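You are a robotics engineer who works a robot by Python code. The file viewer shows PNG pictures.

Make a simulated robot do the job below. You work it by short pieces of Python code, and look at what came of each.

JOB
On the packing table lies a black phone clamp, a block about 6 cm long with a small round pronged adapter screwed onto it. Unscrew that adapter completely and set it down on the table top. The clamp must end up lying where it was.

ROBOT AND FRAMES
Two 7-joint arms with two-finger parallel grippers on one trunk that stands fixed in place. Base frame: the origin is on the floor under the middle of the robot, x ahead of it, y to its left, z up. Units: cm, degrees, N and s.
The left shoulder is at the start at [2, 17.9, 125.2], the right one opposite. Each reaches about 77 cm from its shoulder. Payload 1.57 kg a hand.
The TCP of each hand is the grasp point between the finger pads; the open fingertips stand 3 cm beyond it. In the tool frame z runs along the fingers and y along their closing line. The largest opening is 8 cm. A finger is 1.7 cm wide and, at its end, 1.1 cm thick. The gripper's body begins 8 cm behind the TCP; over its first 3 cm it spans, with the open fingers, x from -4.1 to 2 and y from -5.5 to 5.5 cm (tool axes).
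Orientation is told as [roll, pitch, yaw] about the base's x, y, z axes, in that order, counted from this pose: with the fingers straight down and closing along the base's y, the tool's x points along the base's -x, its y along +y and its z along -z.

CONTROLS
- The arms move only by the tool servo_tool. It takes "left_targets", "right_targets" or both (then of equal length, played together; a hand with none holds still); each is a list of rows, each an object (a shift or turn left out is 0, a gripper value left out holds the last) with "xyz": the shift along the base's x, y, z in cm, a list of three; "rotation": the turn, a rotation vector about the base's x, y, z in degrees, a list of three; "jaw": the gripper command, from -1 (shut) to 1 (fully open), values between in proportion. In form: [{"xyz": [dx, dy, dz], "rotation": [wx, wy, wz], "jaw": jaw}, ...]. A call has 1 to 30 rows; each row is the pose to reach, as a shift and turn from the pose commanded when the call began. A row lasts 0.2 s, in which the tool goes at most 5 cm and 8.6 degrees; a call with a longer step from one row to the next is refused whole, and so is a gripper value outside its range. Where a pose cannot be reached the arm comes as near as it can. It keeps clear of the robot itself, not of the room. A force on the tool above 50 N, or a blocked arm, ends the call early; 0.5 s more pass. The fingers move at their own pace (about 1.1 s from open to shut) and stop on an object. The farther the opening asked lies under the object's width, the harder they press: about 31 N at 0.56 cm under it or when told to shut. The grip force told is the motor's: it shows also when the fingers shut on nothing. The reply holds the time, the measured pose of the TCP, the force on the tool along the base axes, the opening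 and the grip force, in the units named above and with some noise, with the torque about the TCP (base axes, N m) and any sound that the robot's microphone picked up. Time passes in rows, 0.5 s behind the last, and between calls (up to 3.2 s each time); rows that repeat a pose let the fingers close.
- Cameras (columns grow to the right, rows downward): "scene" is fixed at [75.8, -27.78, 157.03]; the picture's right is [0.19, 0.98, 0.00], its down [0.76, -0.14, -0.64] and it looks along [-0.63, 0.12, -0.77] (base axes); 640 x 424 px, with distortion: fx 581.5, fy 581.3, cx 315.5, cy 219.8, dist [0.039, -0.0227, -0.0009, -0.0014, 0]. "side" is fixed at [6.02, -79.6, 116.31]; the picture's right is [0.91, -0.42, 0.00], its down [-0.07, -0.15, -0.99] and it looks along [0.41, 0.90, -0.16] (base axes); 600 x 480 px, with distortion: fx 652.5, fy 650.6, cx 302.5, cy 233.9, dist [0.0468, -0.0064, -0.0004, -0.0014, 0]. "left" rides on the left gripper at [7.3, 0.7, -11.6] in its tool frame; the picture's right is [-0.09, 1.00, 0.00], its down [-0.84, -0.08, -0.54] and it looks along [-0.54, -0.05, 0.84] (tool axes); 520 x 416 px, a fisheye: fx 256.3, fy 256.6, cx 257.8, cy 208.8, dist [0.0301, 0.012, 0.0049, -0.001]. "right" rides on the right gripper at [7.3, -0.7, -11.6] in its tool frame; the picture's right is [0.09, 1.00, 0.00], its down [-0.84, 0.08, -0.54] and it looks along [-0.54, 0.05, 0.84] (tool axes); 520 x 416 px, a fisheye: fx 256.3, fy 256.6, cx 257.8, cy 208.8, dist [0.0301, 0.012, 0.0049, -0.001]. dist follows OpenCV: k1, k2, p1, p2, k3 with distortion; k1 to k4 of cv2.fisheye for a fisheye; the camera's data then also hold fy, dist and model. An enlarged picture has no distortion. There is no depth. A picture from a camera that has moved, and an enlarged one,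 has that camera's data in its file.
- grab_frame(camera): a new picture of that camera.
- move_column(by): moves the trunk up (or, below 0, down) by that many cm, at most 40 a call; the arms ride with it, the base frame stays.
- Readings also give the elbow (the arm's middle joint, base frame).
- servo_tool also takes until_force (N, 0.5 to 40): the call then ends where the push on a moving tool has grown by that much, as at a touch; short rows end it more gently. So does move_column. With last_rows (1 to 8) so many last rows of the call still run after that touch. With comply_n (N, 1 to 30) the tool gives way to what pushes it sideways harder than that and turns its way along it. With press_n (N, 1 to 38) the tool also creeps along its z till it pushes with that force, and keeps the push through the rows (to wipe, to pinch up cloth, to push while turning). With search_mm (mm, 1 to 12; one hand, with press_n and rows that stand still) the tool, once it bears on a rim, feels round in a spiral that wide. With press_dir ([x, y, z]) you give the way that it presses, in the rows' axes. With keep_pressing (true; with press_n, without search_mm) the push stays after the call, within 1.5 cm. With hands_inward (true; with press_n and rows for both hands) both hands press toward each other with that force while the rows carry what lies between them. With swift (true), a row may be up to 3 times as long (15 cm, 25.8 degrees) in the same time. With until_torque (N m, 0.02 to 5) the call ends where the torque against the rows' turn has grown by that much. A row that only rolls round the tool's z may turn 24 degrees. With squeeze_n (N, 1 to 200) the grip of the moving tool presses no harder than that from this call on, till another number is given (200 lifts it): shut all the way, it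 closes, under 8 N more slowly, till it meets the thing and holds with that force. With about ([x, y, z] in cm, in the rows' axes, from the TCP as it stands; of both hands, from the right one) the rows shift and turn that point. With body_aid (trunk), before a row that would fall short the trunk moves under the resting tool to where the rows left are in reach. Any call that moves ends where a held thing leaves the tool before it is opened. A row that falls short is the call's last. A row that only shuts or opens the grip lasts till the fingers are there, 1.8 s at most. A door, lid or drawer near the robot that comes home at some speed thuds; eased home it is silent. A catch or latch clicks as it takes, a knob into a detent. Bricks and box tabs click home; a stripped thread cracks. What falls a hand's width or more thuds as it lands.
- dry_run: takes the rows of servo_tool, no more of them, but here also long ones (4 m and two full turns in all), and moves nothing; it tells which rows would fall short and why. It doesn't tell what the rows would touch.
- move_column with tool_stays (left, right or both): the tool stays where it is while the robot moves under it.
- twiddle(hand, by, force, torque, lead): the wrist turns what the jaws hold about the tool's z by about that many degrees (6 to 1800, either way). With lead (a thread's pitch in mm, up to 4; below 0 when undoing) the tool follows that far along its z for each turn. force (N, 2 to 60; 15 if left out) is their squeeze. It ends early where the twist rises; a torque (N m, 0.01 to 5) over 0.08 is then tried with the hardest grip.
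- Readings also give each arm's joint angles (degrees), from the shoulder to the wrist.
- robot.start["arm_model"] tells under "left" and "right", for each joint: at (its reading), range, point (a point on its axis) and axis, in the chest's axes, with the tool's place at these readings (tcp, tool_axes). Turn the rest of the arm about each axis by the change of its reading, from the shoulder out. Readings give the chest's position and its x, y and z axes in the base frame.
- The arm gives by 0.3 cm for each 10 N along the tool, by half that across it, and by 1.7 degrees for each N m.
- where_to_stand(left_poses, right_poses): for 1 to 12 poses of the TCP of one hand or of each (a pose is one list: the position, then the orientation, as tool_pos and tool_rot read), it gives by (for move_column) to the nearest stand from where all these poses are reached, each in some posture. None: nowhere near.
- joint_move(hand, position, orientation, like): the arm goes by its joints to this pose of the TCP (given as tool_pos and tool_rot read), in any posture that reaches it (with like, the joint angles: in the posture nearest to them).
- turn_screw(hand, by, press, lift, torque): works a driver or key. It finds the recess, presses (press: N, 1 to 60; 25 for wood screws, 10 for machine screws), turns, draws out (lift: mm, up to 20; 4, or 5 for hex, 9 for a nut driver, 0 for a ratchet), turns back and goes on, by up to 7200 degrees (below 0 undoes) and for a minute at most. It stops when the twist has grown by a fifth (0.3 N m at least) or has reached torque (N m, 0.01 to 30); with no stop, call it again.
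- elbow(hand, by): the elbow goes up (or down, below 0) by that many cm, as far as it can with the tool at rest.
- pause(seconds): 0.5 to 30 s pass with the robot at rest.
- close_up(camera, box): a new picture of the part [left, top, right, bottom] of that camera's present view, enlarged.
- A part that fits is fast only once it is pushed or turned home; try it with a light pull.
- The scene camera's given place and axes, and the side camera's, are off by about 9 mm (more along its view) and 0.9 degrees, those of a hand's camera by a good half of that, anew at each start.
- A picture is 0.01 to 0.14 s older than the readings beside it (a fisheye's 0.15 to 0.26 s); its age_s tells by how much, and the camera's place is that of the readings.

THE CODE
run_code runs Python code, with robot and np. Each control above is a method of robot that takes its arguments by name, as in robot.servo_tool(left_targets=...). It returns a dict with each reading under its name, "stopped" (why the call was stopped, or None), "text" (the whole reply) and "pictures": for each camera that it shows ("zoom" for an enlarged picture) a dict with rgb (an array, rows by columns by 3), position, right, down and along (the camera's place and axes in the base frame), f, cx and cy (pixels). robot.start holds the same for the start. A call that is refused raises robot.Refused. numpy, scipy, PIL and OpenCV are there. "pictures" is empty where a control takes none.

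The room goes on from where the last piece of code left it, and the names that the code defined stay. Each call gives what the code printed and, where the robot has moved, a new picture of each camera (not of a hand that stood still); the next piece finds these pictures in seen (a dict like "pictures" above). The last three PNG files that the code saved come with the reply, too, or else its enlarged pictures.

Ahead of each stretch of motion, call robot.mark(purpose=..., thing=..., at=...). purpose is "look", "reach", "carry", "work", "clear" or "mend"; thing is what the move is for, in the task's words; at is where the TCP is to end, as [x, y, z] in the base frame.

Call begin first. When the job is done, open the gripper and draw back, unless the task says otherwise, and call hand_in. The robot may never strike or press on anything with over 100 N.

Request:
begin()

```text
The code runs in /workdir/runs/start0.
t: 0.0
left_tool_pos: [43.15, -5.15, 119.98]
left_tool_rot: [0.0, 0.0, 0.0]
left_force: [-0.5, 0.5, -0.2]
left_ft_torque: [0.0, 0.02, 0.0]
left_finger_gap: 8.01
left_grip_force: 0.2
left_joint angles: [104.0, 4.1, -78.6, 67.8, -81.3, 106.6, -113.7]
left_elbow: [30.16, 17.26, 132.75]
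right_tool_pos: [27.56, -37.25, 119.32]
right_tool_rot: [0.0, -0.1, 0.1]
right_force: [-1.0, 0.3, -0.3]
right_ft_torque: [0.03, 0.0, 0.01]
right_finger_gap: 7.99
right_grip_force: 0.0
right_joint angles: [13.8, 121.8, -5.9, 113.9, 122.1, -86.1, 17.2]
right_elbow: [1.3, -42.86, 140.92]
trunk travel left (down, up): [-30.6, 26.4]
chest position: [0.09, 0.05, 125.28]
chest axes: [[1.0, 0.0, 0.0], [0.0, 1.0, 0.0], [0.0, 0.0, 1.0]]
at 0 s; pictures: scene, right, left, side
```

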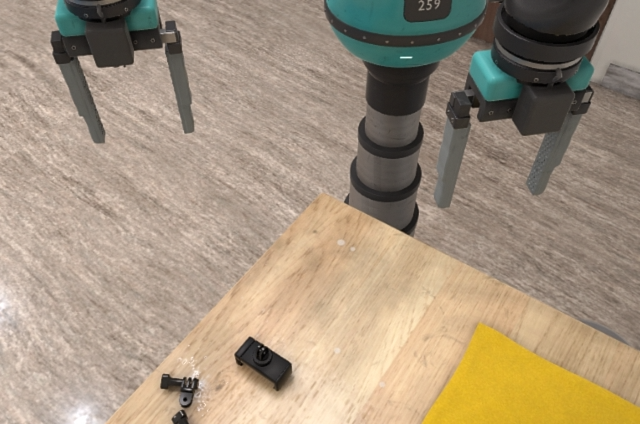

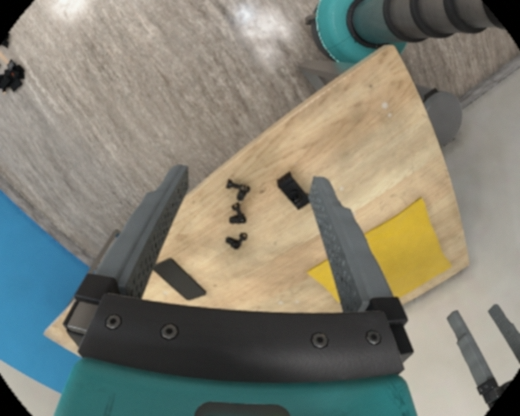

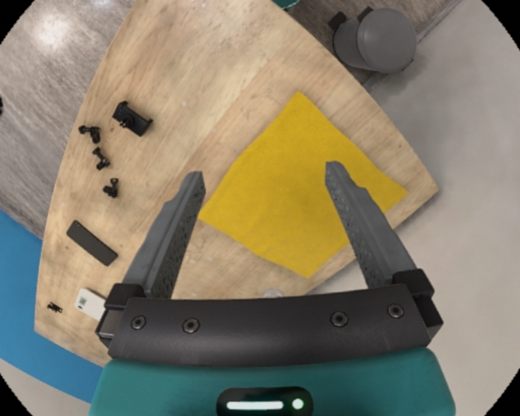

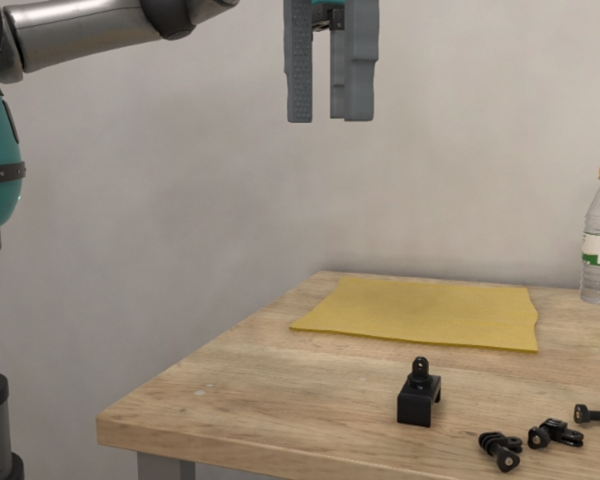

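```python
from PIL import Image
a=robot.close_up(camera="scene",box=[223,327,303,397])
b=robot.close_up(camera="side",box=[375,345,465,435])
c=robot.close_up(camera="left",box=[100,85,165,150])
for n,r in (('a',a),('b',b),('c',c)):
    p=r['pictures']['zoom']; print({k:v for k,v in p.items() if k!='rgb'},p['rgb'].shape)
    Image.fromarray(p['rgb']).save(n+'.png')
print(robot.start.keys())
print(robot.start['arm_model'])
for k,p in robot.start['pictures'].items(): print(k,{k:v for k,v in p.items() if k!='rgb'})
```

```text
{'position': array([ 75.8 , -27.78, 157.03]), 'right': array([0.1856, 0.9826, 0.    ]), 'down': array([ 0.7563, -0.1428, -0.6384]), 'along': array([-0.6273,  0.1185, -0.7697]), 'f': 3519.7, 'cx': 636.5, 'cy': -647.5, 'age_s': 0.1} (422, 640, 3)
{'position': array([  6.02, -79.6 , 116.31]), 'right': array([ 0.9082, -0.4185,  0.    ]), 'down': array([-0.0688, -0.1492, -0.9864]), 'along': array([ 0.4128,  0.8959, -0.1643]), 'f': 3480.8, 'cx': -325.1, 'cy': -592.6, 'age_s': 0.123} (479, 600, 3)
{'position': array([ 35.73,  -4.5 , 131.61]), 'right': array([ 0.0916,  0.9958, -0.0011]), 'down': array([ 0.8363, -0.0764,  0.5429]), 'along': array([ 0.5405, -0.0506, -0.8398]), 'f': 1398.3, 'cx': 1056.2, 'cy': 843.5, 'age_s': 0.185} (520, 520, 3)
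dict_keys(['stopped', 'text', 't', 'left_tool_pos', 'left_tool_rot', 'left_force', 'left_ft_torque', 'left_finger_gap', 'left_grip_force', 'left_joint angles', 'left_elbow', 'right_tool_pos', 'right_tool_rot', 'right_force', 'right_ft_torque', 'right_finger_gap', 'right_grip_force', 'right_joint angles', 'right_elbow', 'trunk travel left (down, up)', 'chest position', 'chest axes', 'pictures', 'arm_model'])
{'left': {'at': [104.03, 4.09, -78.59, 67.76, -81.31, 106.56, -113.65], 'range': [[-66.0, 170.0], [-23.0, 147.0], [-147.0, 147.0], [2.0, 144.0], [-164.0, 164.0], [-115.0, 115.0], [-172.0, 172.0]], 'point': [[2.0, 11.32, 0.0], [2.0, 17.92, 0.0], [10.45, 18.54, 2.11], [30.24, 17.23, 7.63], [36.06, 10.91, 10.49], [43.09, -5.14, 15.7], [43.09, -5.14, 10.2]], 'axis': [[0.0, -1.0, 0.0], [-0.2424, 0.0, 0.9702], [-0.9677, -0.0713, -0.2418], [0.2513, -0.1974, -0.9476], [-0.3846, 0.878, -0.2849], [0.916, 0.4012, -0.0001], [0.0001, 0.0, 1.0]], 'slides': [False, False, False, False, False, False, False], 'tcp': [43.09, -5.14, -5.3], 'tool_axes': [[-1.0, 0.0001, 0.0001], [0.0001, 1.0, 0.0], [-0.0001, 0.0, -1.0]]}, 'right': {'at': [13.84, 121.83, -5.95, 113.91, 122.09, -86.08, 17.16], 'range': [[-66.0, 170.0], [-23.0, 147.0], [-147.0, 147.0], [2.0, 144.0], [-164.0, 164.0], [-115.0, 115.0], [-172.0, 172.0]], 'point': [[2.0, -11.32, 0.0], [2.0, -17.92, 0.0], [0.9, -25.34, 4.47], [1.12, -42.82, 15.34], [10.12, -42.55, 16.26], [27.55, -37.16, 15.01], [27.55, -37.16, 9.51]], 'axis': [[0.0, -1.0, 0.0], [-0.971, 0.0, -0.2393], [-0.1262, -0.8496, 0.5121], [-0.1016, 0.5246, 0.8453], [0.9532, 0.2944, -0.0682], [0.2951, -0.9555, -0.0001], [0.0001, 0.0001, -1.0]], 'slides': [False, False, False, False, False, False, False], 'tcp': [27.55, -37.16, -5.99], 'tool_axes': [[-1.0, 0.0, -0.0001], [0.0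, 1.0, 0.0001], [0.0001, 0.0001, -1.0]]}}
scene {'position': array([ 75.8 , -27.78, 157.03]), 'right': array([0.1856, 0.9826, 0.    ]), 'down': array([ 0.7563, -0.1428, -0.6384]), 'along': array([-0.6273,  0.1185, -0.7697]), 'f': 581.5, 'cx': 315.5, 'cy': 219.8, 'fy': 581.3, 'dist': array([ 0.039 , -0.0227, -0.0009, -0.0014,  0.    ]), 'model': 'radial', 'age_s': 0.1}
right {'position': array([ 20.25, -37.79, 130.86]), 'right': array([-9.360e-02,  9.956e-01,  9.000e-04]), 'down': array([0.8375, 0.0783, 0.541 ]), 'along': array([ 0.5385,  0.0514, -0.841 ]), 'f': 256.3, 'cx': 257.8, 'cy': 208.8, 'fy': 256.6, 'dist': array([ 0.0301,  0.012 ,  0.0049, -0.001 ]), 'model': 'fisheye', 'age_s': 0.22}
left {'position': array([ 35.73,  -4.5 , 131.61]), 'right': array([ 0.0916,  0.9958, -0.0011]), 'down': array([ 0.8363, -0.0764,  0.5429]), 'along': array([ 0.5405, -0.0506, -0.8398]), 'f': 256.3, 'cx': 257.8, 'cy': 208.8, 'fy': 256.6, 'dist': array([ 0.0301,  0.012 ,  0.0049, -0.001 ]), 'model': 'fisheye', 'age_s': 0.185}
side {'position': array([  6.02, -79.6 , 116.31]), 'right': array([ 0.9082, -0.4185,  0.    ]), 'down': array([-0.0688, -0.1492, -0.9864]), 'along': array([ 0.4128,  0.8959, -0.1643]), 'f': 652.5, 'cx': 302.5, 'cy': 233.9, 'fy': 650.6, 'dist': array([ 0.0468, -0.0064, -0.0004, -0.0014,  0.    ]), 'model': 'radial', 'age_s': 0.123}
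at 0 s; pictures: a.png, b.png, c.png
```

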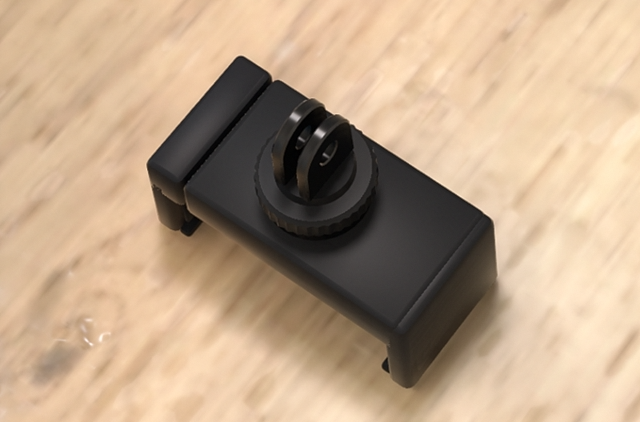

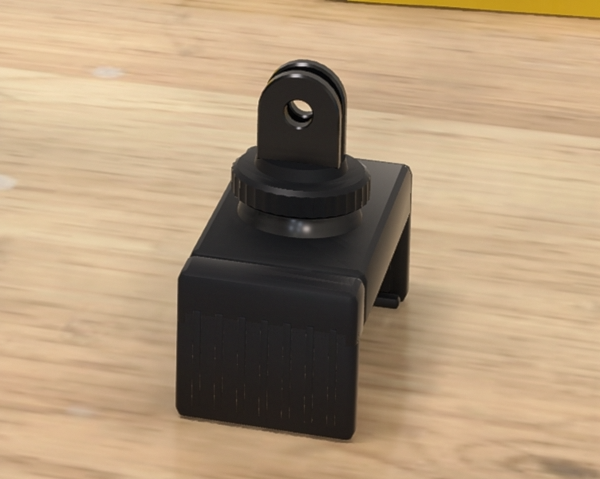

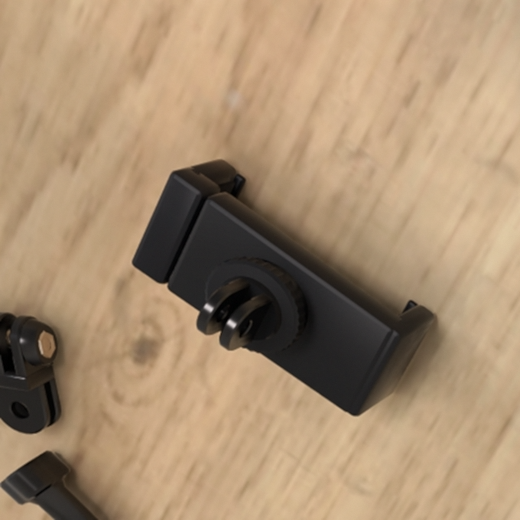

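```python
d=robot.close_up(camera="right",box=[266,165,320,215])
pd=d['pictures']['zoom']; Image.fromarray(pd['rgb']).save('d.png')
pa,pb,pc=[r['pictures']['zoom'] for r in (a,b,c)]
def ray(p,uv):
    v=p['along']+p['right']*(uv[0]-p['cx'])/p['f']+p['down']*(uv[1]-p['cy'])/p['f']
    return np.array(p['position'],float),v/np.linalg.norm(v)
def tri(obs):
    A=np.zeros((3,3));B=np.zeros(3);rs=[ray(*o) for o in obs]
    for o,v in rs:
        M=np.eye(3)-np.outer(v,v);A+=M;B+=M@o
    X=np.linalg.solve(A,B)
    return X.round(2),[round(float(np.linalg.norm(np.cross(X-o,v))),2) for o,v in rs]
def proj(p,X):
    d=np.array(X)-p['position'];z=d@p['along']
    return np.array([p['cx']+p['f']*(d@p['right'])/z,p['cy']+p['f']*(d@p['down'])/z])
def onz(p,uv,z):
    o,v=ray(p,uv);return o+v*(z-o[2])/v[2]
print('A',tri([(pa,(241,57)),(pb,(188,259)),(pc,(174,172))]))
print('B',tri([(pa,(149,163)),(pb,(361,281)),(pc,(134,262))]))
print('C',tri([(pa,(491,219)),(pc,(397,332))]))
print('D',tri([(pa,(398,330)),(pb,(409,167)),(pc,(352,412))]))
print('top',tri([(pa,(315,122)),(pb,(302,65)),(pc,(222,318))]))
print('footB',tri([(pa,(163,229)),(pb,(352,440))]))
print('footA',tri([(pc,(222,160)),(pb,(179,416))]))
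print('footD',tri([(pa,(407,388)),(pb,(407,305))]))
print({k:v for k,v in pd.items() if k!='rgb'})
```

```text
A (array([ 39.09, -29.06,  90.49]), [0.26, 0.47, 0.57])
B (array([ 41.22, -31.22,  90.5 ]), [0.27, 0.57, 0.64])
C (array([ 43.35, -24.53,  89.72]), [0.19, 0.19])
D (array([ 45.71, -26.71,  90.31]), [0.27, 0.47, 0.52])
top (array([ 42.36, -27.74,  93.23]), [0.26, 0.49, 0.57])
footB (array([ 41.37, -31.54,  87.89]), [0.13, 0.13])
footA (array([ 39.13, -28.96,  87.51]), [0.37, 0.37])
footD (array([ 45.83, -27.02,  87.83]), [0.2, 0.2])
{'position': array([ 20.25, -37.79, 130.86]), 'right': array([-9.360e-02,  9.956e-01,  9.000e-04]), 'down': array([0.8375, 0.0783, 0.541 ]), 'along': array([ 0.5385,  0.0514, -0.841 ]), 'f': 1939.8, 'cx': -13.4, 'cy': 406.3, 'age_s': 0.22}
at 0 s; pictures: d.png
```

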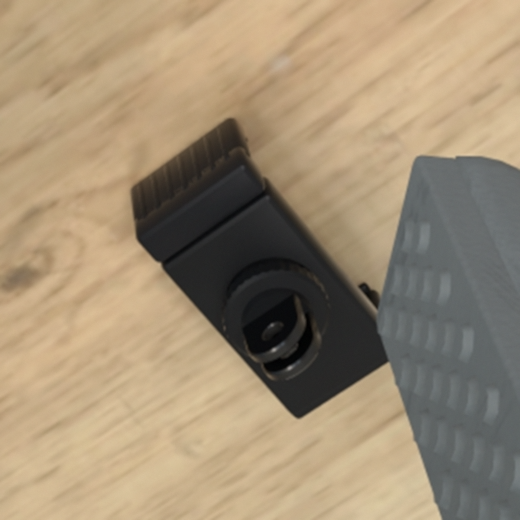

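```python
e1=robot.close_up(camera="scene",box=[400,0,640,220]); Image.fromarray(e1['pictures']['zoom']['rgb']).save('a.png')
e2=robot.close_up(camera="side",box=[255,0,405,135]); Image.fromarray(e2['pictures']['zoom']['rgb']).save('b.png')
e3=robot.close_up(camera="scene",box=[20,0,240,155]); Image.fromarray(e3['pictures']['zoom']['rgb']).save('c.png')
print('A',tri([(pd,(246,160)),(pc,(174,172))]))
print('B',tri([(pd,(139,237)),(pc,(134,262))]))
print('D',tri([(pd,(299,416)),(pc,(352,412))]))
print('top',tri([(pd,(287,358)),(pc,(222,318))]))
print(robot.where_to_stand(left_poses=[[41.4,-26.9,90.6,0,-50,-45],[37,-22.5,96,0,-50,-45]],right_poses=[[42.4,-27.9,94,0,0,90],[42.4,-27.9,103,0,0,45]])['text'])
```

```text
A (array([ 39.2 , -29.62,  88.98]), [0.37, 0.37])
B (array([ 41.41, -31.84,  88.97]), [0.44, 0.44])
D (array([ 46.09, -27.09,  89.09]), [0.42, 0.42])
top (array([ 42.72, -28.32,  91.82]), [0.5, 0.5])
by: -10.0
at 0 s; pictures: scene, side, a.png, b.png, c.png
```

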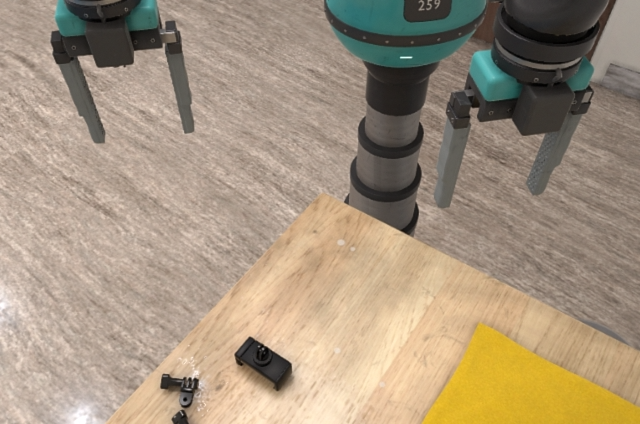

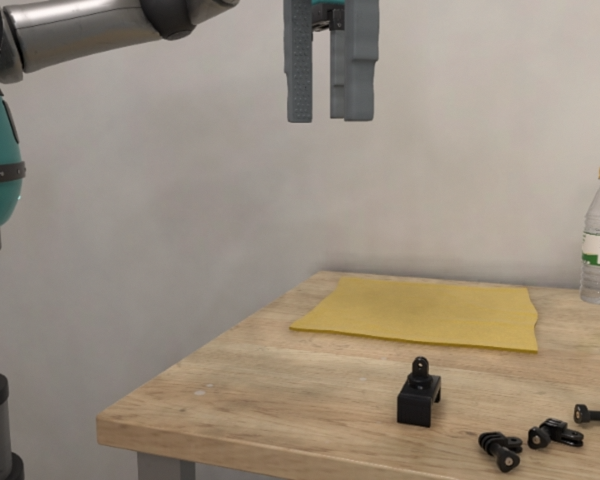

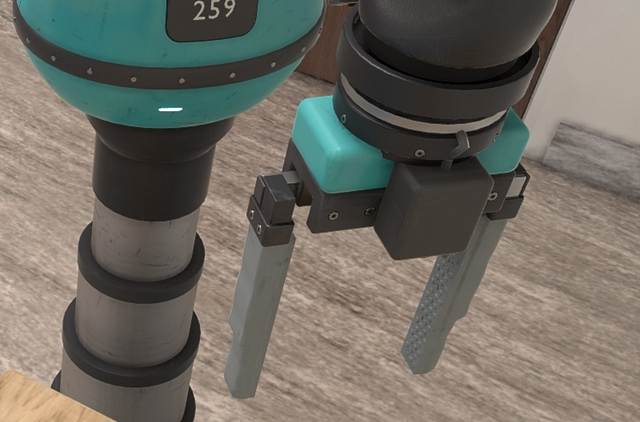

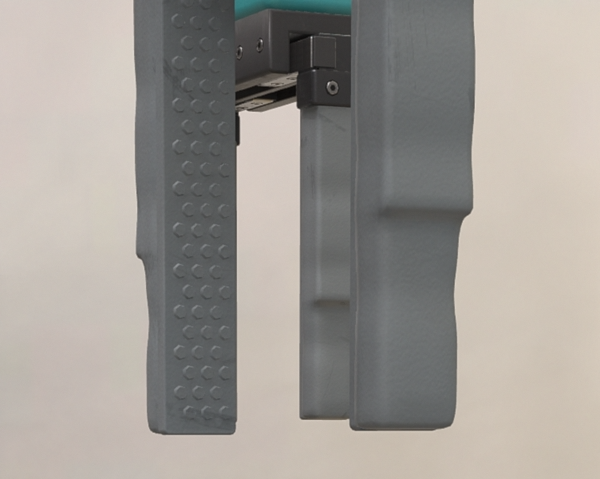

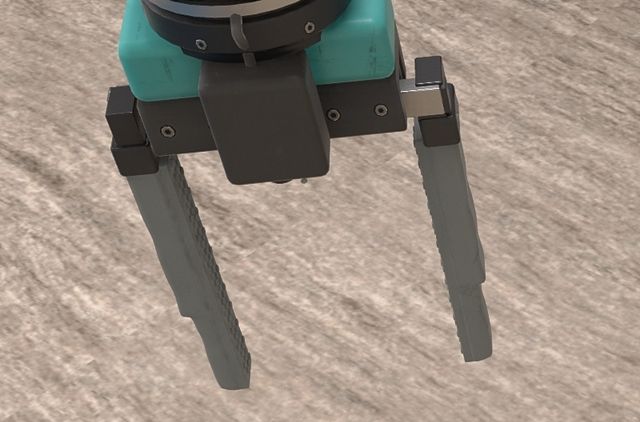

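```python
from scipy.spatial.transform import Rotation as Rot
from scipy.optimize import least_squares
R0=np.diag([-1.,1,-1])
def Rtool(rpy): return Rot.from_euler('xyz',rpy,degrees=True).as_matrix()@R0
p1,p2,p3=[r['pictures']['zoom'] for r in (e1,e2,e3)]
def cam(name,p,Rt=None):
    return dict(name=name,p={k:v for k,v in p.items() if k!='rgb'},Rt=np.eye(3) if Rt is None else Rt)
def corr(c,x):
    p=dict(c['p']);Rt=c['Rt'];dR=Rot.from_rotvec(Rt@np.radians(x[3:6])).as_matrix()
    p['position']=np.array(p['position'])+Rt@x[:3]
    for k in('right','down','along'):p[k]=dR@p[k]
    return p
Ca,Cb,Cc,Cd=cam('scene',pa),cam('side',pb),cam('left',pc,R0),cam('right',pd,R0)
C1,C2,C3=cam('scene',p1),cam('side',p2),cam('scene',p3)
known=[(C3,(249,387),(28.41,-41.25,116.32)),(C3,(466,361),(28.41,-33.25,116.32)),(C1,(254,396),(44,-9.15,116.98)),(C1,(415,374),(44,-1.15,116.98)),(C1,(402,353),(42.3,-1.15,116.98)),
(C2,(163,434),(26.71,-33.25,116.32)),(C2,(236,433),(28.41,-33.25,116.32)),(C2,(351,429),(26.71,-41.25,116.32)),(C2,(300,417),(42.3,-9.15,116.98))]
obs={'A':[(Ca,(241,57)),(Cb,(188,259)),(Cc,(174,172)),(Cd,(246,160))],
'B':[(Ca,(149,163)),(Cb,(361,281)),(Cc,(134,262)),(Cd,(139,237))],
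'C':[(Ca,(491,219)),(Cc,(397,332))],
'D':[(Ca,(398,330)),(Cb,(409,167)),(Cc,(352,412)),(Cd,(299,416))],
'top':[(Ca,(318,114)),(Cb,(302,65)),(Cc,(220,320)),(Cd,(285,362))],
'fB':[(Ca,(163,229)),(Cb,(352,440)),(Cd,(131,188))],
'fA':[(Cc,(222,160)),(Cb,(179,416)),(Cd,(231,118))],
'fD':[(Ca,(407,388)),(Cb,(407,305))]}
names=['scene','side','left','right']
def BA(obs,known):
    keys=list(obs)
    X0=[tri([(c['p'],uv) for c,uv in obs[k]])[0] for k in keys]
    def err(c,uv,X,cx):
        p=corr(c,cx[c['name']]);dist=np.linalg.norm(np.array(X)-p['position'])
        return (proj(p,X)-uv)*dist/p['f']
    def f(x):
        cx={n:x[6*i:6*i+6] for i,n in enumerate(names)};r=[]
        for n in names:
            s=.55 if n in('scene','side') else .3
            r+=list(cx[n]/s)
        for c,uv,X in known:r+=list(err(c,uv,X,cx)/.08)
        for i,k in enumerate(keys):
            for c,uv in obs[k]:r+=list(err(c,uv,x[24+3*i:27+3*i],cx)/.07)
        return np.array(r)
    s=least_squares(f,np.r_[np.zeros(24),np.ravel(X0)])
    sd=np.sqrt(np.diag(np.linalg.inv(s.jac.T@s.jac)))
    cx={n:s.x[6*i:6*i+6] for i,n in enumerate(names)}
    P={k:s.x[24+3*i:27+3*i] for i,k in enumerate(keys)}
    print('rms',np.sqrt(np.mean(s.fun**2)).round(2),'max',abs(s.fun).max().round(2))
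    for n in names:print(n,cx[n].round(2))
    for i,k in enumerate(keys):print(k,P[k].round(2),sd[24+3*i:27+3*i].round(2))
    return cx,P
cx,P=BA(obs,known)
def row(p0,r0,p1,r1,jaw=None):
    d=dict(xyz=[float(v) for v in np.array(p1)-np.array(p0)],rotation=[float(v) for v in Rot.from_matrix(Rtool(r1)@Rtool(r0).T).as_rotvec(degrees=True)])
    if jaw is not None:d['jaw']=float(jaw)
    return d
S=robot.start
for e in (38,45):
    print(e,robot.dry_run(left_targets=[row(S['left_tool_pos'],[0,0,0],[37.5,-23,96],[0,e-90,-45]),row(S['left_tool_pos'],[0,0,0],[41.4,-26.9,90.2],[0,e-90,-45])])['text'])
for y in (45,90,135):
    print(y,robot.dry_run(right_targets=[row(S['right_tool_pos'],[0,0,0],[42.4,-27.9,103],[0,0,y]),row(S['right_tool_pos'],[0,0,0],[42.4,-27.9,93.5],[0,0,y])])['text'])
```

```text
rms 0.89 max 2.41
scene [ 0.97 -0.07  0.51 -0.01  0.38  0.38]
side [ 0.14  0.23 -0.29  0.22  0.3  -0.12]
left [-0.17 -0.43 -0.5   0.46 -0.14 -0.08]
right [-0.12  0.37 -0.05 -0.02 -0.07 -0.18]
A [ 39.11 -29.6   90.65] [0.13 0.09 0.18]
B [ 41.26 -31.75  90.67] [0.13 0.09 0.19]
C [ 43.74 -25.02  90.56] [0.13 0.09 0.22]
D [ 45.82 -27.17  90.51] [0.13 0.09 0.19]
top [ 42.45 -28.28  93.47] [0.12 0.09 0.17]
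fB [ 41.32 -31.76  87.77] [0.14 0.1  0.21]
fA [ 39.11 -29.66  87.87] [0.14 0.1  0.19]
fD [ 45.81 -27.18  87.65] [0.14 0.1  0.21]
38 every row is in reach
45 every row is in reach
45 every row is in reach
90 every row is in reach
135 every row is in reach
at 0 s; pictures: scene, side
```

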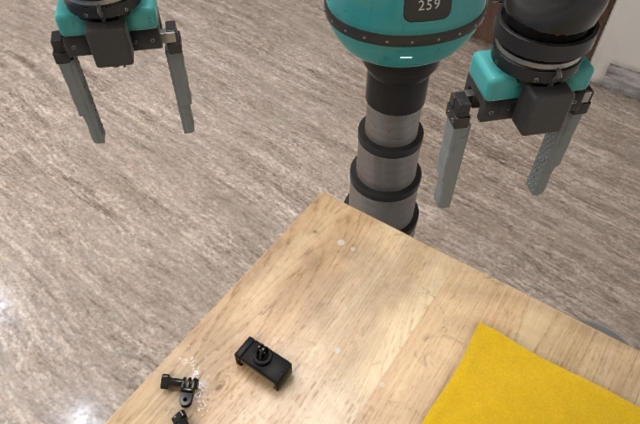

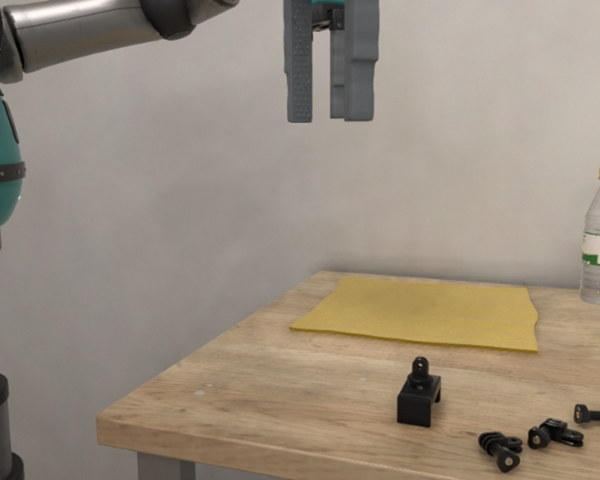

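```python
cmd={'left':[np.array(S['left_tool_pos'],float),np.zeros(3)],'right':[np.array(S['right_tool_pos'],float),np.zeros(3)]}
def rows_to(h,p,r=None,n=10,jaw=None,jaw0=None,ease=True):
    p0,r0=cmd[h];r=r0 if r is None else r
    w=row(p0,r0,p,r);out=[]
    for i in range(1,n+1):
        t=i/n;s=(0.5-0.5*np.cos(np.pi*t)) if ease else t
        d=dict(xyz=[float(v*s) for v in w['xyz']],rotation=[float(v*s) for v in w['rotation']])
        if jaw is not None:d['jaw']=float(jaw)
        out.append(d)
    return out
def go(L=None,R=None,n=10,**kw):
    a={}
    for h,t in(('left',L),('right',R)):
        if t is not None:a[h+'_targets']=rows_to(h,t[0],t[1],n,t[2] if len(t)>2 else None)
    r=robot.servo_tool(**a,**kw)
    for h,t in(('left',L),('right',R)):
        if t is not None:
            if r['stopped']:cmd[h]=[np.array(r[h+'_tool_pos'],float),np.array(r[h+'_tool_rot'],float)]
            else:cmd[h]=[np.array(t[0],float),cmd[h][1] if t[1] is None else np.array(t[1],float)]
    return r
ctr=np.array([42.48,-28.39,0]);hd=np.array([1,-1,0])/2**.5
Lrot=[0,-54,-45];zL=Rtool(Lrot)[:,2]
Lg=ctr+hd*0.9+[0,0,88.95]-3*zL
Lpre=Lg-5.5*zL
print(Lg,Lpre)
robot.mark(purpose="reach",thing="phone clamp and its adapter",at=[float(v) for v in Lpre])
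r=go(L=(Lpre,Lrot,1),R=(ctr+[0,0,100],[0,0,80],-0.05),n=16)
print(r['text'])
```

```text
[ 41.40021189 -27.31021189  90.71335576] [ 38.25387418 -24.16387418  93.94617464]
t: 3.9
left_tool_pos: [38.21, -24.11, 94.05]
left_tool_rot: [0.4, -53.5, -44.9]
left_force: [-0.3, -0.2, 0.1]
left_ft_torque: [-0.03, 0.0, 0.01]
left_finger_gap: 8.01
left_grip_force: 0.1
left_joint angles: [91.3, -16.4, -131.8, 91.4, -164.4, 47.7, -63.2]
left_elbow: [29.69, 7.68, 124.51]
right_tool_pos: [42.47, -28.27, 99.86]
right_tool_rot: [0.0, 0.1, 80.0]
right_force: [-0.2, 0.2, 0.2]
right_ft_torque: [-0.01, -0.01, -0.01]
right_finger_gap: 3.82
right_grip_force: 0.0
right_joint angles: [-58.3, 134.3, 31.3, 95.0, 112.6, -56.0, -49.1]
right_elbow: [21.59, -37.8, 135.23]
left joints allow a turn about the tool's z of: [120.0, -250.0]
right joints allow a turn about the tool's z of: [230.0, -120.0]
trunk travel left (down, up): [-30.6, 26.4]
chest position: [-0.04, 0.07, 125.74]
chest axes: [[1.0, 0.0, 0.0], [0.0, 1.0, -0.0002], [0.0, 0.0002, 1.0]]
at 4 s; pictures: scene, right, left, side
```

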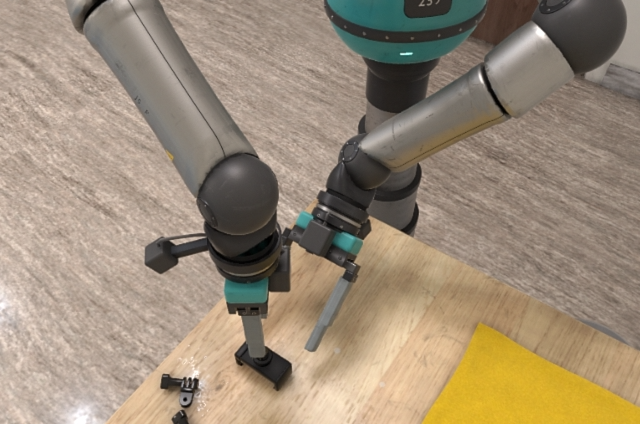

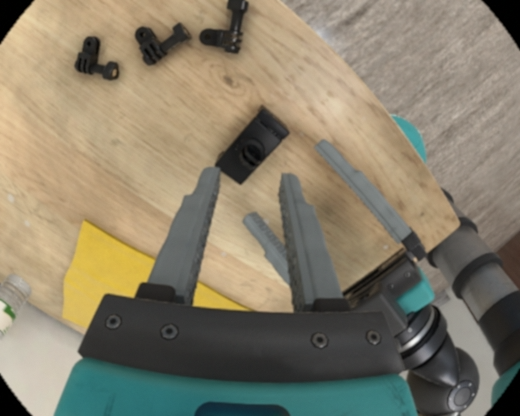

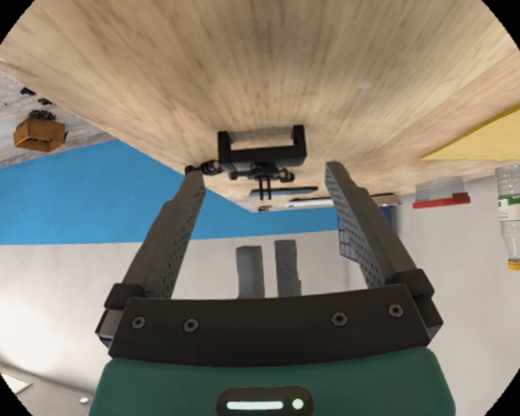

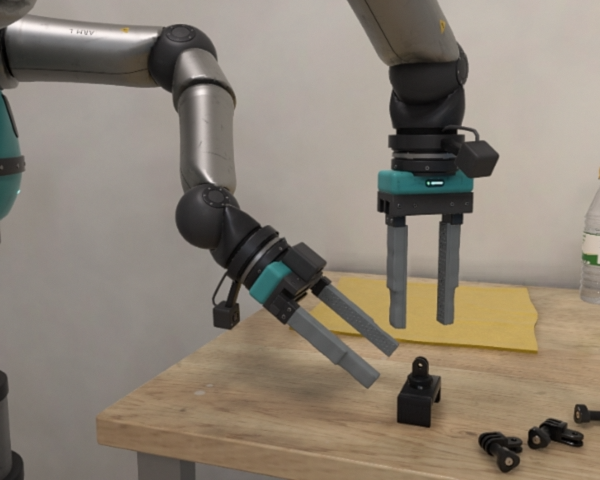

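```python
def zoom(camera,box,name,gamma=0.6):
    z=robot.close_up(camera=camera,box=box);p=z['pictures']['zoom']
    im=(255*(p['rgb']/255.)**gamma).astype(np.uint8)
    Image.fromarray(im).resize((im.shape[1]*2,im.shape[0]*2),Image.BICUBIC).save(name+'.png')
    return p,z
q1,z1=zoom('left',[205,110,320,210],'a')
q2,z2=zoom('right',[198,95,312,195],'b')
q3,z3=zoom('side',[345,300,475,435],'c')
print(z1['text'])
```

```text
4.25 times; it has an f, cx and cy of its own
at 4 s; pictures: a.png, b.png, c.png
```

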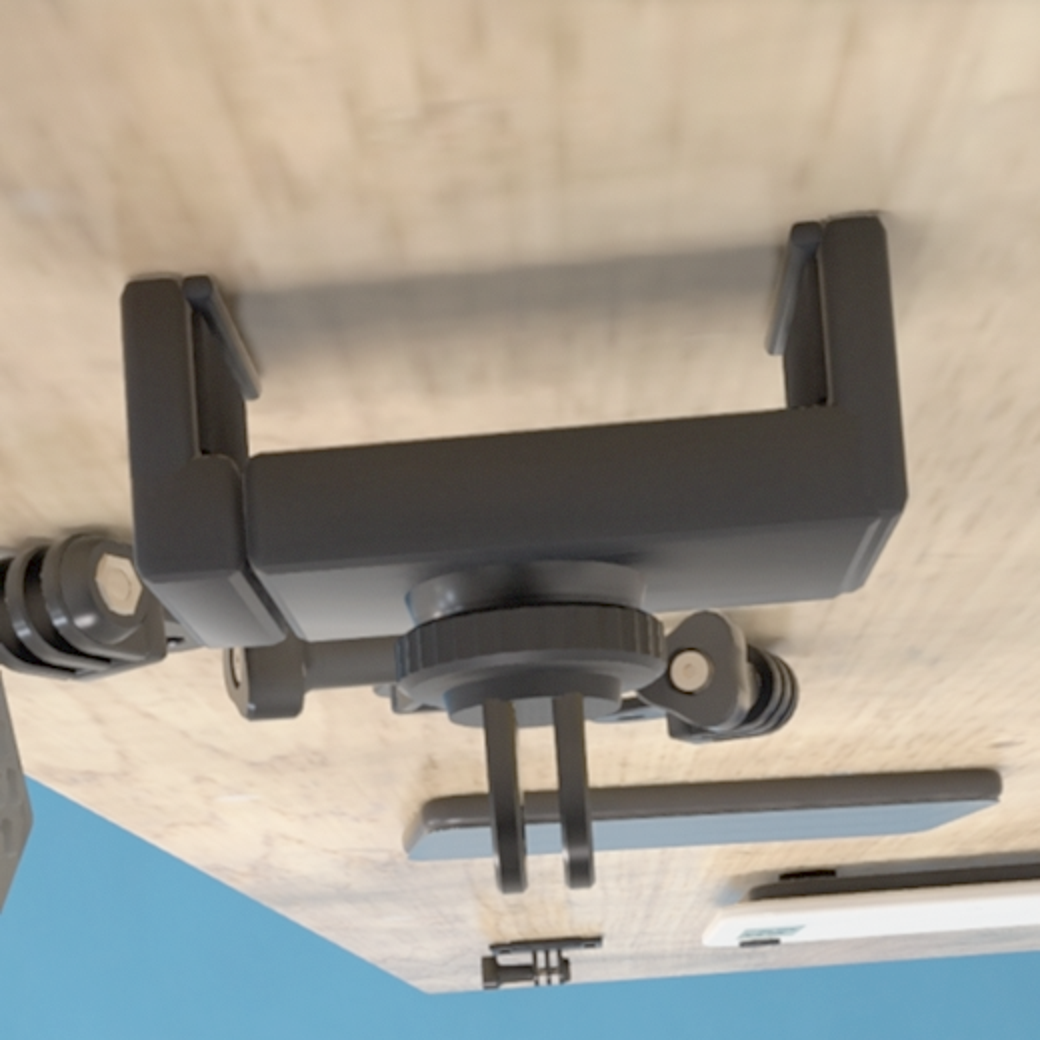

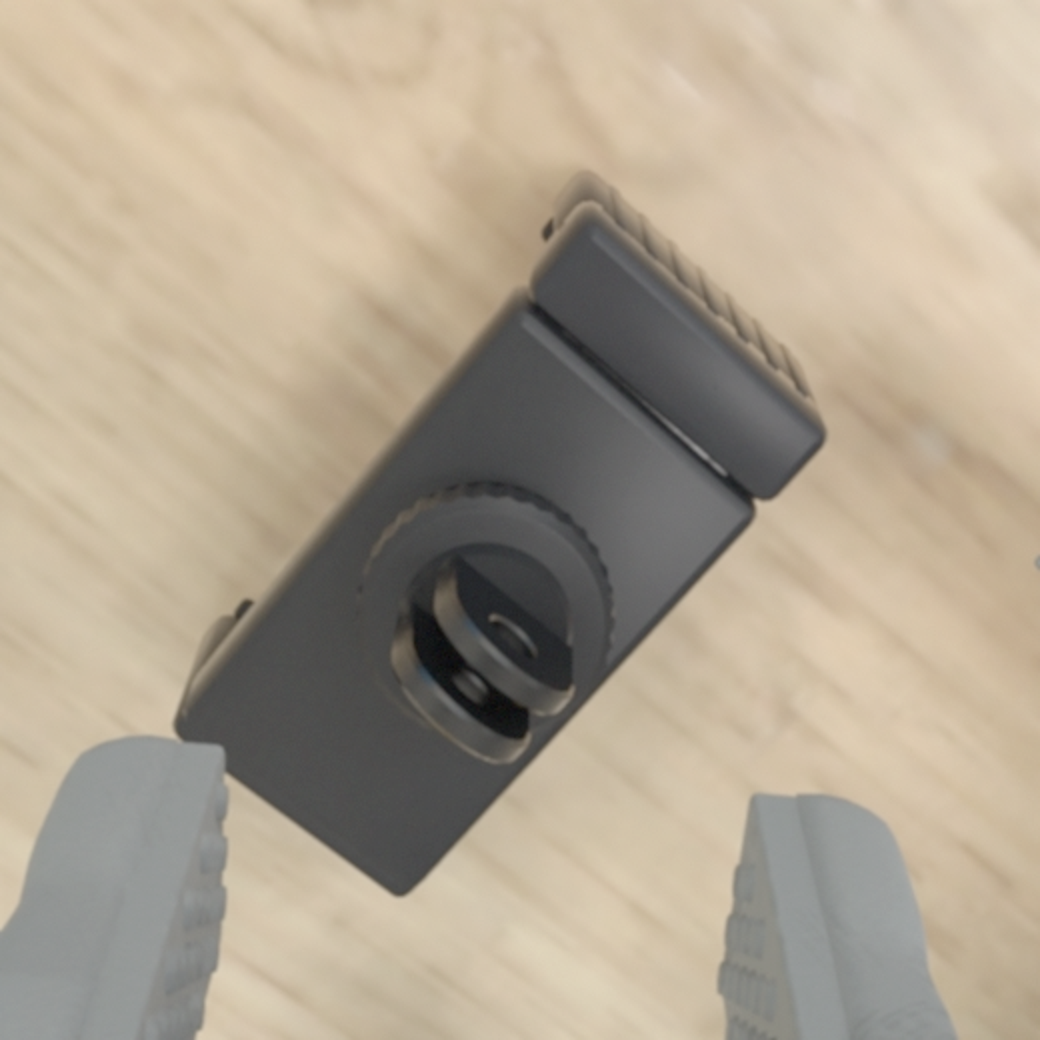

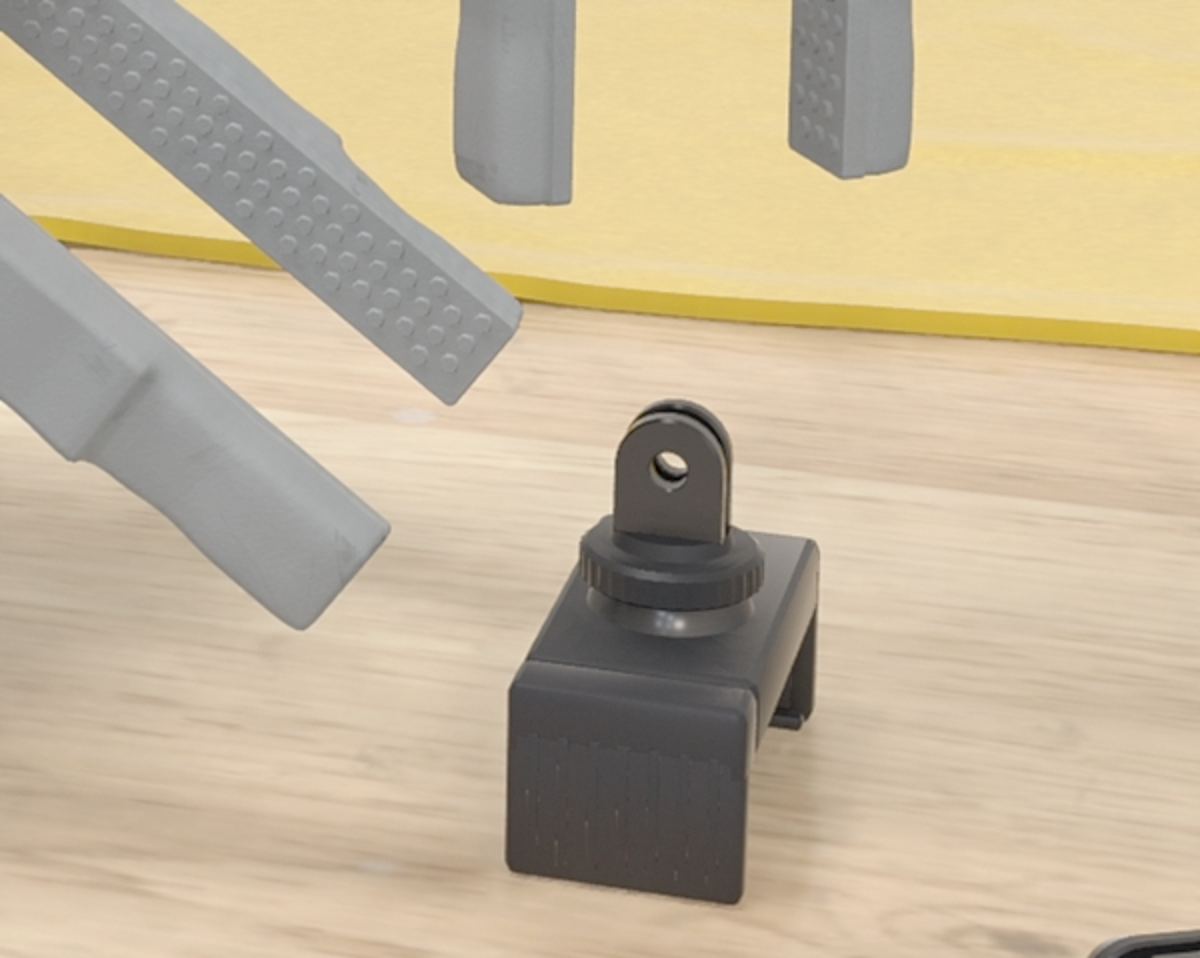

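```python
def axes(p):return np.c_[p['right'],p['down'],p['along']]
HE={}
for h in('left','right'):
    p=S['pictures'][h];Rt=Rtool(S[h+'_tool_rot'])
    HE[h]=(Rt.T@axes(p),Rt.T@(p['position']-np.array(S[h+'_tool_pos'])));print(h,HE[h][1])
def toolpose(h,p):
    Rt=axes(p)@HE[h][0].T;return p['position']-Rt@HE[h][1],Rt
tL,RL=toolpose('left',q1);tR,RR=toolpose('right',q2)
print(tL,Rot.from_matrix(RL@R0).as_euler('xyz',degrees=True),tR,Rot.from_matrix(RR@R0).as_euler('xyz',degrees=True))
Q1,Q2,Q3=cam('left',q1,RL),cam('right',q2,RR),cam('side',q3)
H=lambda u,v:(u/2-.25,v/2-.25)
for k,uv in dict(A=(143,578),C=(903,503),B=(198,645),D=(858,590),fA=(126,283),top=(546,888)).items():obs[k].append((Q1,H(*uv)))
for k,uv in dict(B=(590,210),A=(821,436),C=(400,891),D=(180,725)).items():obs[k].append((Q2,H(*uv)))
known+=[(Q2,H(224,746),tR+RR@[.85,-1.93,3]),(Q2,H(753,795),tR+RR@[.85,1.93,3]),(Q3,H(523,317),tL+RL@[-.85,4,3]),(Q3,H(451,406),tL+RL@[.85,4,3]),
(Q3,H(571,204),tR+RR@[.85,1.93,3]),(Q3,H(843,179),tR+RR@[.85,-1.93,3]),(Q3,H(790,146),tR+RR@[-.85,-1.93,3])]
obs['discTop']=[(Q1,H(533,665)),(Q3,H(672,549)),(Q2,H(484,612))]
obs['discBot']=[(Q1,H(530,632)),(Q3,H(672,575))]
cx,P=BA(obs,known)
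print((P['A']+P['B']+P['C']+P['D'])/4)
v=P['C']+P['D']-P['A']-P['B'];print(np.degrees(np.arctan2(v[1],v[0])),np.linalg.norm(v)/2)
pp=corr(Q1,cx['left']);print('disc dia',(668-396)/2*((P['discTop']-pp['position'])@pp['along'])/pp['f'])
q4,z4=zoom('side',[190,230,340,350],'a')
print(proj(corr(cam('side',q4),cx['side']),q1['position'])*2, q4['f']*2/((q1['position']-q4['position'])@q4['along']), q1['position'])
```

```text
left [  7.42   0.65 -11.63]
right [  7.29077912  -0.52724083 -11.5527424 ]
[ 38.33054114 -23.95557838  94.16554518] [  0.60277853 -53.38778535 -45.05723518] [ 42.56869845 -28.31665093  99.84443596] [ 4.64613693e-02 -5.12485370e-02  8.00038873e+01]
rms 0.86 max 2.37
scene [ 0.99 -0.2   0.47  0.13  0.41  0.34]
side [ 0.28  0.38 -0.35  0.26  0.22 -0.07]
left [-0.09 -0.32 -0.3   0.67 -0.25 -0.23]
right [ 0.19  0.35 -0.02 -0.22 -0.48 -0.05]
A [ 39.17 -29.53  90.72] [0.04 0.05 0.06]
B [ 41.29 -31.7   90.71] [0.05 0.05 0.06]
C [ 43.78 -24.95  90.61] [0.05 0.05 0.08]
D [ 45.86 -27.08  90.62] [0.05 0.05 0.06]
top [ 42.49 -28.22  93.53] [0.05 0.05 0.06]
fB [ 41.37 -31.69  87.86] [0.06 0.06 0.08]
fA [ 39.17 -29.59  88.  ] [0.05 0.06 0.07]
fD [ 45.85 -27.11  87.75] [0.07 0.07 0.08]
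discTop [ 42.54 -28.28  91.43] [0.06 0.07 0.07]
discBot [ 42.51 -28.28  91.1 ] [0.07 0.08 0.07]
[ 42.52505044 -28.31426675  90.66564661]
45.03686687469229 6.500701142066012
disc dia 2.5211063729321874
[407.09358492 717.78126814] 72.36792123876741 [ 28.98 -13.84  95.15]
at 4 s; pictures: a.png
```

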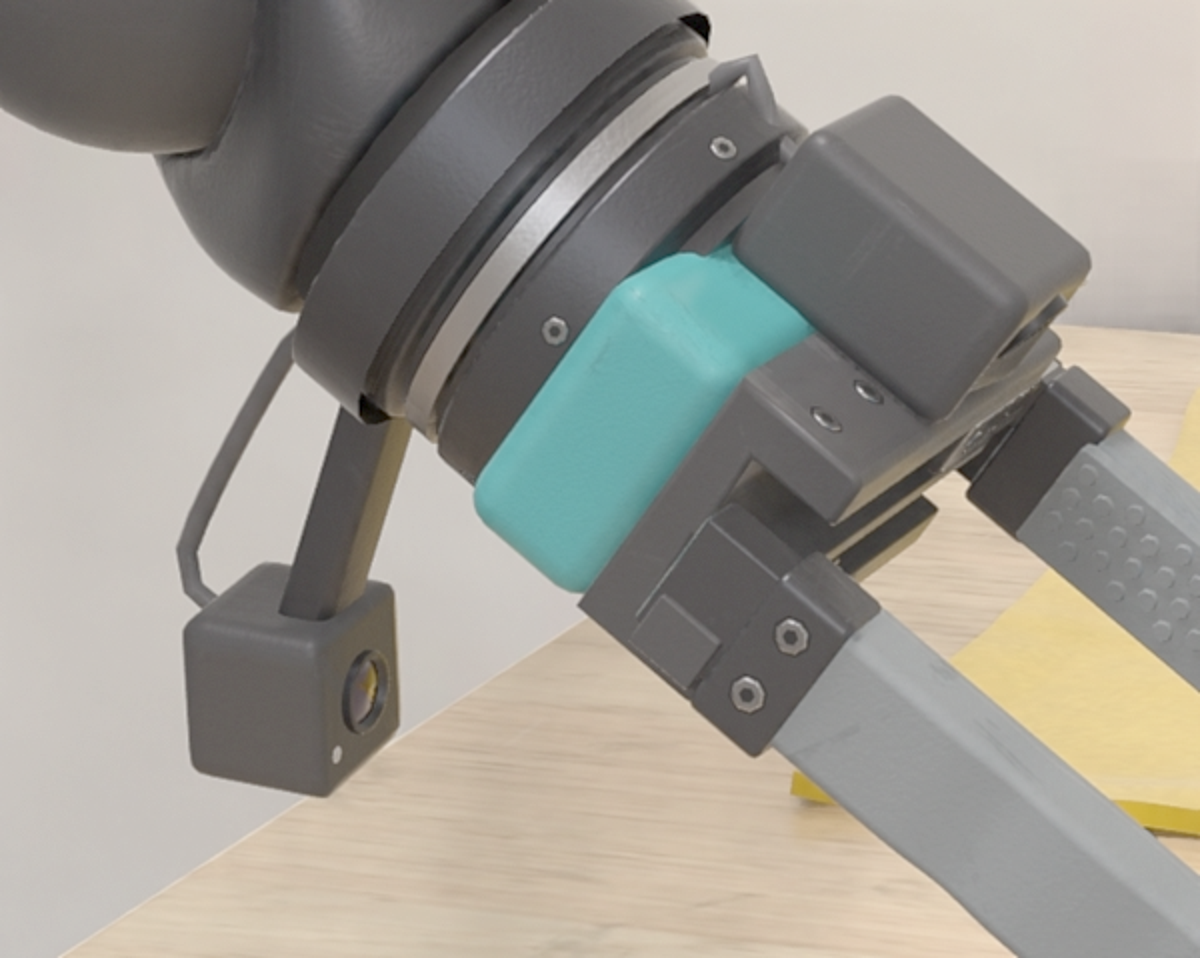

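```python
HE['left']=(HE['left'][0],np.array([7.32,.67,-11.6]));HE['right']=(HE['right'][0],np.array([7.32,-.67,-11.6]))
tL,RL=toolpose('left',q1);tR,RR=toolpose('right',q2);print(tL,tR)
known=known[:9]+[(Q2,H(224,746),tR+RR@[.85,-1.93,3]),(Q2,H(753,795),tR+RR@[.85,1.93,3]),(Q3,H(523,317),tL+RL@[-.85,4,3]),(Q3,H(451,406),tL+RL@[.85,4,3]),
(Q3,H(571,204),tR+RR@[.85,1.93,3]),(Q3,H(843,179),tR+RR@[.85,-1.93,3]),(Q3,H(790,146),tR+RR@[-.85,-1.93,3])]
cx,P=BA(obs,known)
ctr=(P['A']+P['B']+P['C']+P['D'])/4;print(ctr);ctr[2]=0
Lg=ctr+hd*0.9+[0,0,89.0]-3*zL
dr=robot.dry_run(left_targets=rows_to('left',Lg,Lrot,6));print(dr['text'])
if 'every row is in reach' in dr['text']:
    robot.mark(purpose="reach",thing="phone clamp",at=[float(v) for v in Lg])
    r=go(L=(Lg,Lrot),n=7);print(Lg,r['text'])
    q1,_=zoom('left',[160,110,370,290],'a');print(toolpose('left',q1)[0])
    q3,_=zoom('side',[345,300,475,435],'c')
```

```text
[ 38.25714265 -23.91079704  94.10304516] [ 42.43314855 -28.26303467  99.7973261 ]
rms 0.84 max 2.41
scene [ 1.1  -0.25  0.32  0.21  0.59  0.34]
side [ 0.29  0.39 -0.34  0.34  0.43 -0.05]
left [-0.05 -0.41 -0.29  0.52 -0.19 -0.21]
right [ 0.09  0.5   0.04 -0.1  -0.28 -0.04]
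A [ 39.07 -29.49  90.68] [0.04 0.05 0.06]
B [ 41.19 -31.65  90.66] [0.05 0.05 0.06]
C [ 43.68 -24.92  90.56] [0.05 0.05 0.08]
D [ 45.75 -27.05  90.57] [0.05 0.05 0.06]
top [ 42.39 -28.18  93.49] [0.05 0.05 0.06]
fB [ 41.26 -31.64  87.82] [0.06 0.06 0.08]
fA [ 39.07 -29.54  87.97] [0.05 0.06 0.07]
fD [ 45.73 -27.07  87.69] [0.07 0.07 0.08]
discTop [ 42.43 -28.24  91.39] [0.06 0.07 0.07]
discBot [ 42.41 -28.24  91.05] [0.07 0.08 0.07]
[ 42.42437189 -28.27606143  90.6192314 ]
every row is in reach
[ 41.34458378 -27.19627332  90.76335576] t: 5.7
left_tool_pos: [41.4, -27.08, 90.87]
left_tool_rot: [0.4, -53.4, -44.9]
left_force: [-1.0, 0.1, -1.0]
left_ft_torque: [-0.03, 0.01, 0.01]
left_finger_gap: 8.01
left_grip_force: 0.1
left_joint angles: [79.4, -17.2, -125.9, 73.8, -162.9, 40.7, -78.4]
left_elbow: [28.41, 7.34, 118.5]
right_tool_pos: [42.48, -28.29, 99.91]
right_tool_rot: [0.0, 0.1, 80.0]
right_force: [0.3, 0.6, 0.0]
right_ft_torque: [0.01, 0.02, 0.03]
right_finger_gap: 3.82
right_grip_force: 0.0
right_joint angles: [-56.8, 134.4, 30.8, 95.3, 113.4, -56.6, -49.4]
right_elbow: [21.23, -37.89, 134.75]
left joints allow a turn about the tool's z of: [110.0, -260.0]
trunk travel left (down, up): [-30.6, 26.4]
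chest position: [-0.03, 0.01, 125.12]
chest axes: [[1.0, 0.0, 0.0], [0.0, 1.0, 0.0001], [0.0, -0.0001, 1.0]]
[ 41.48428559 -27.16378044  90.90534688]
at 6 s; pictures: scene, left, side, a.png, c.png
```

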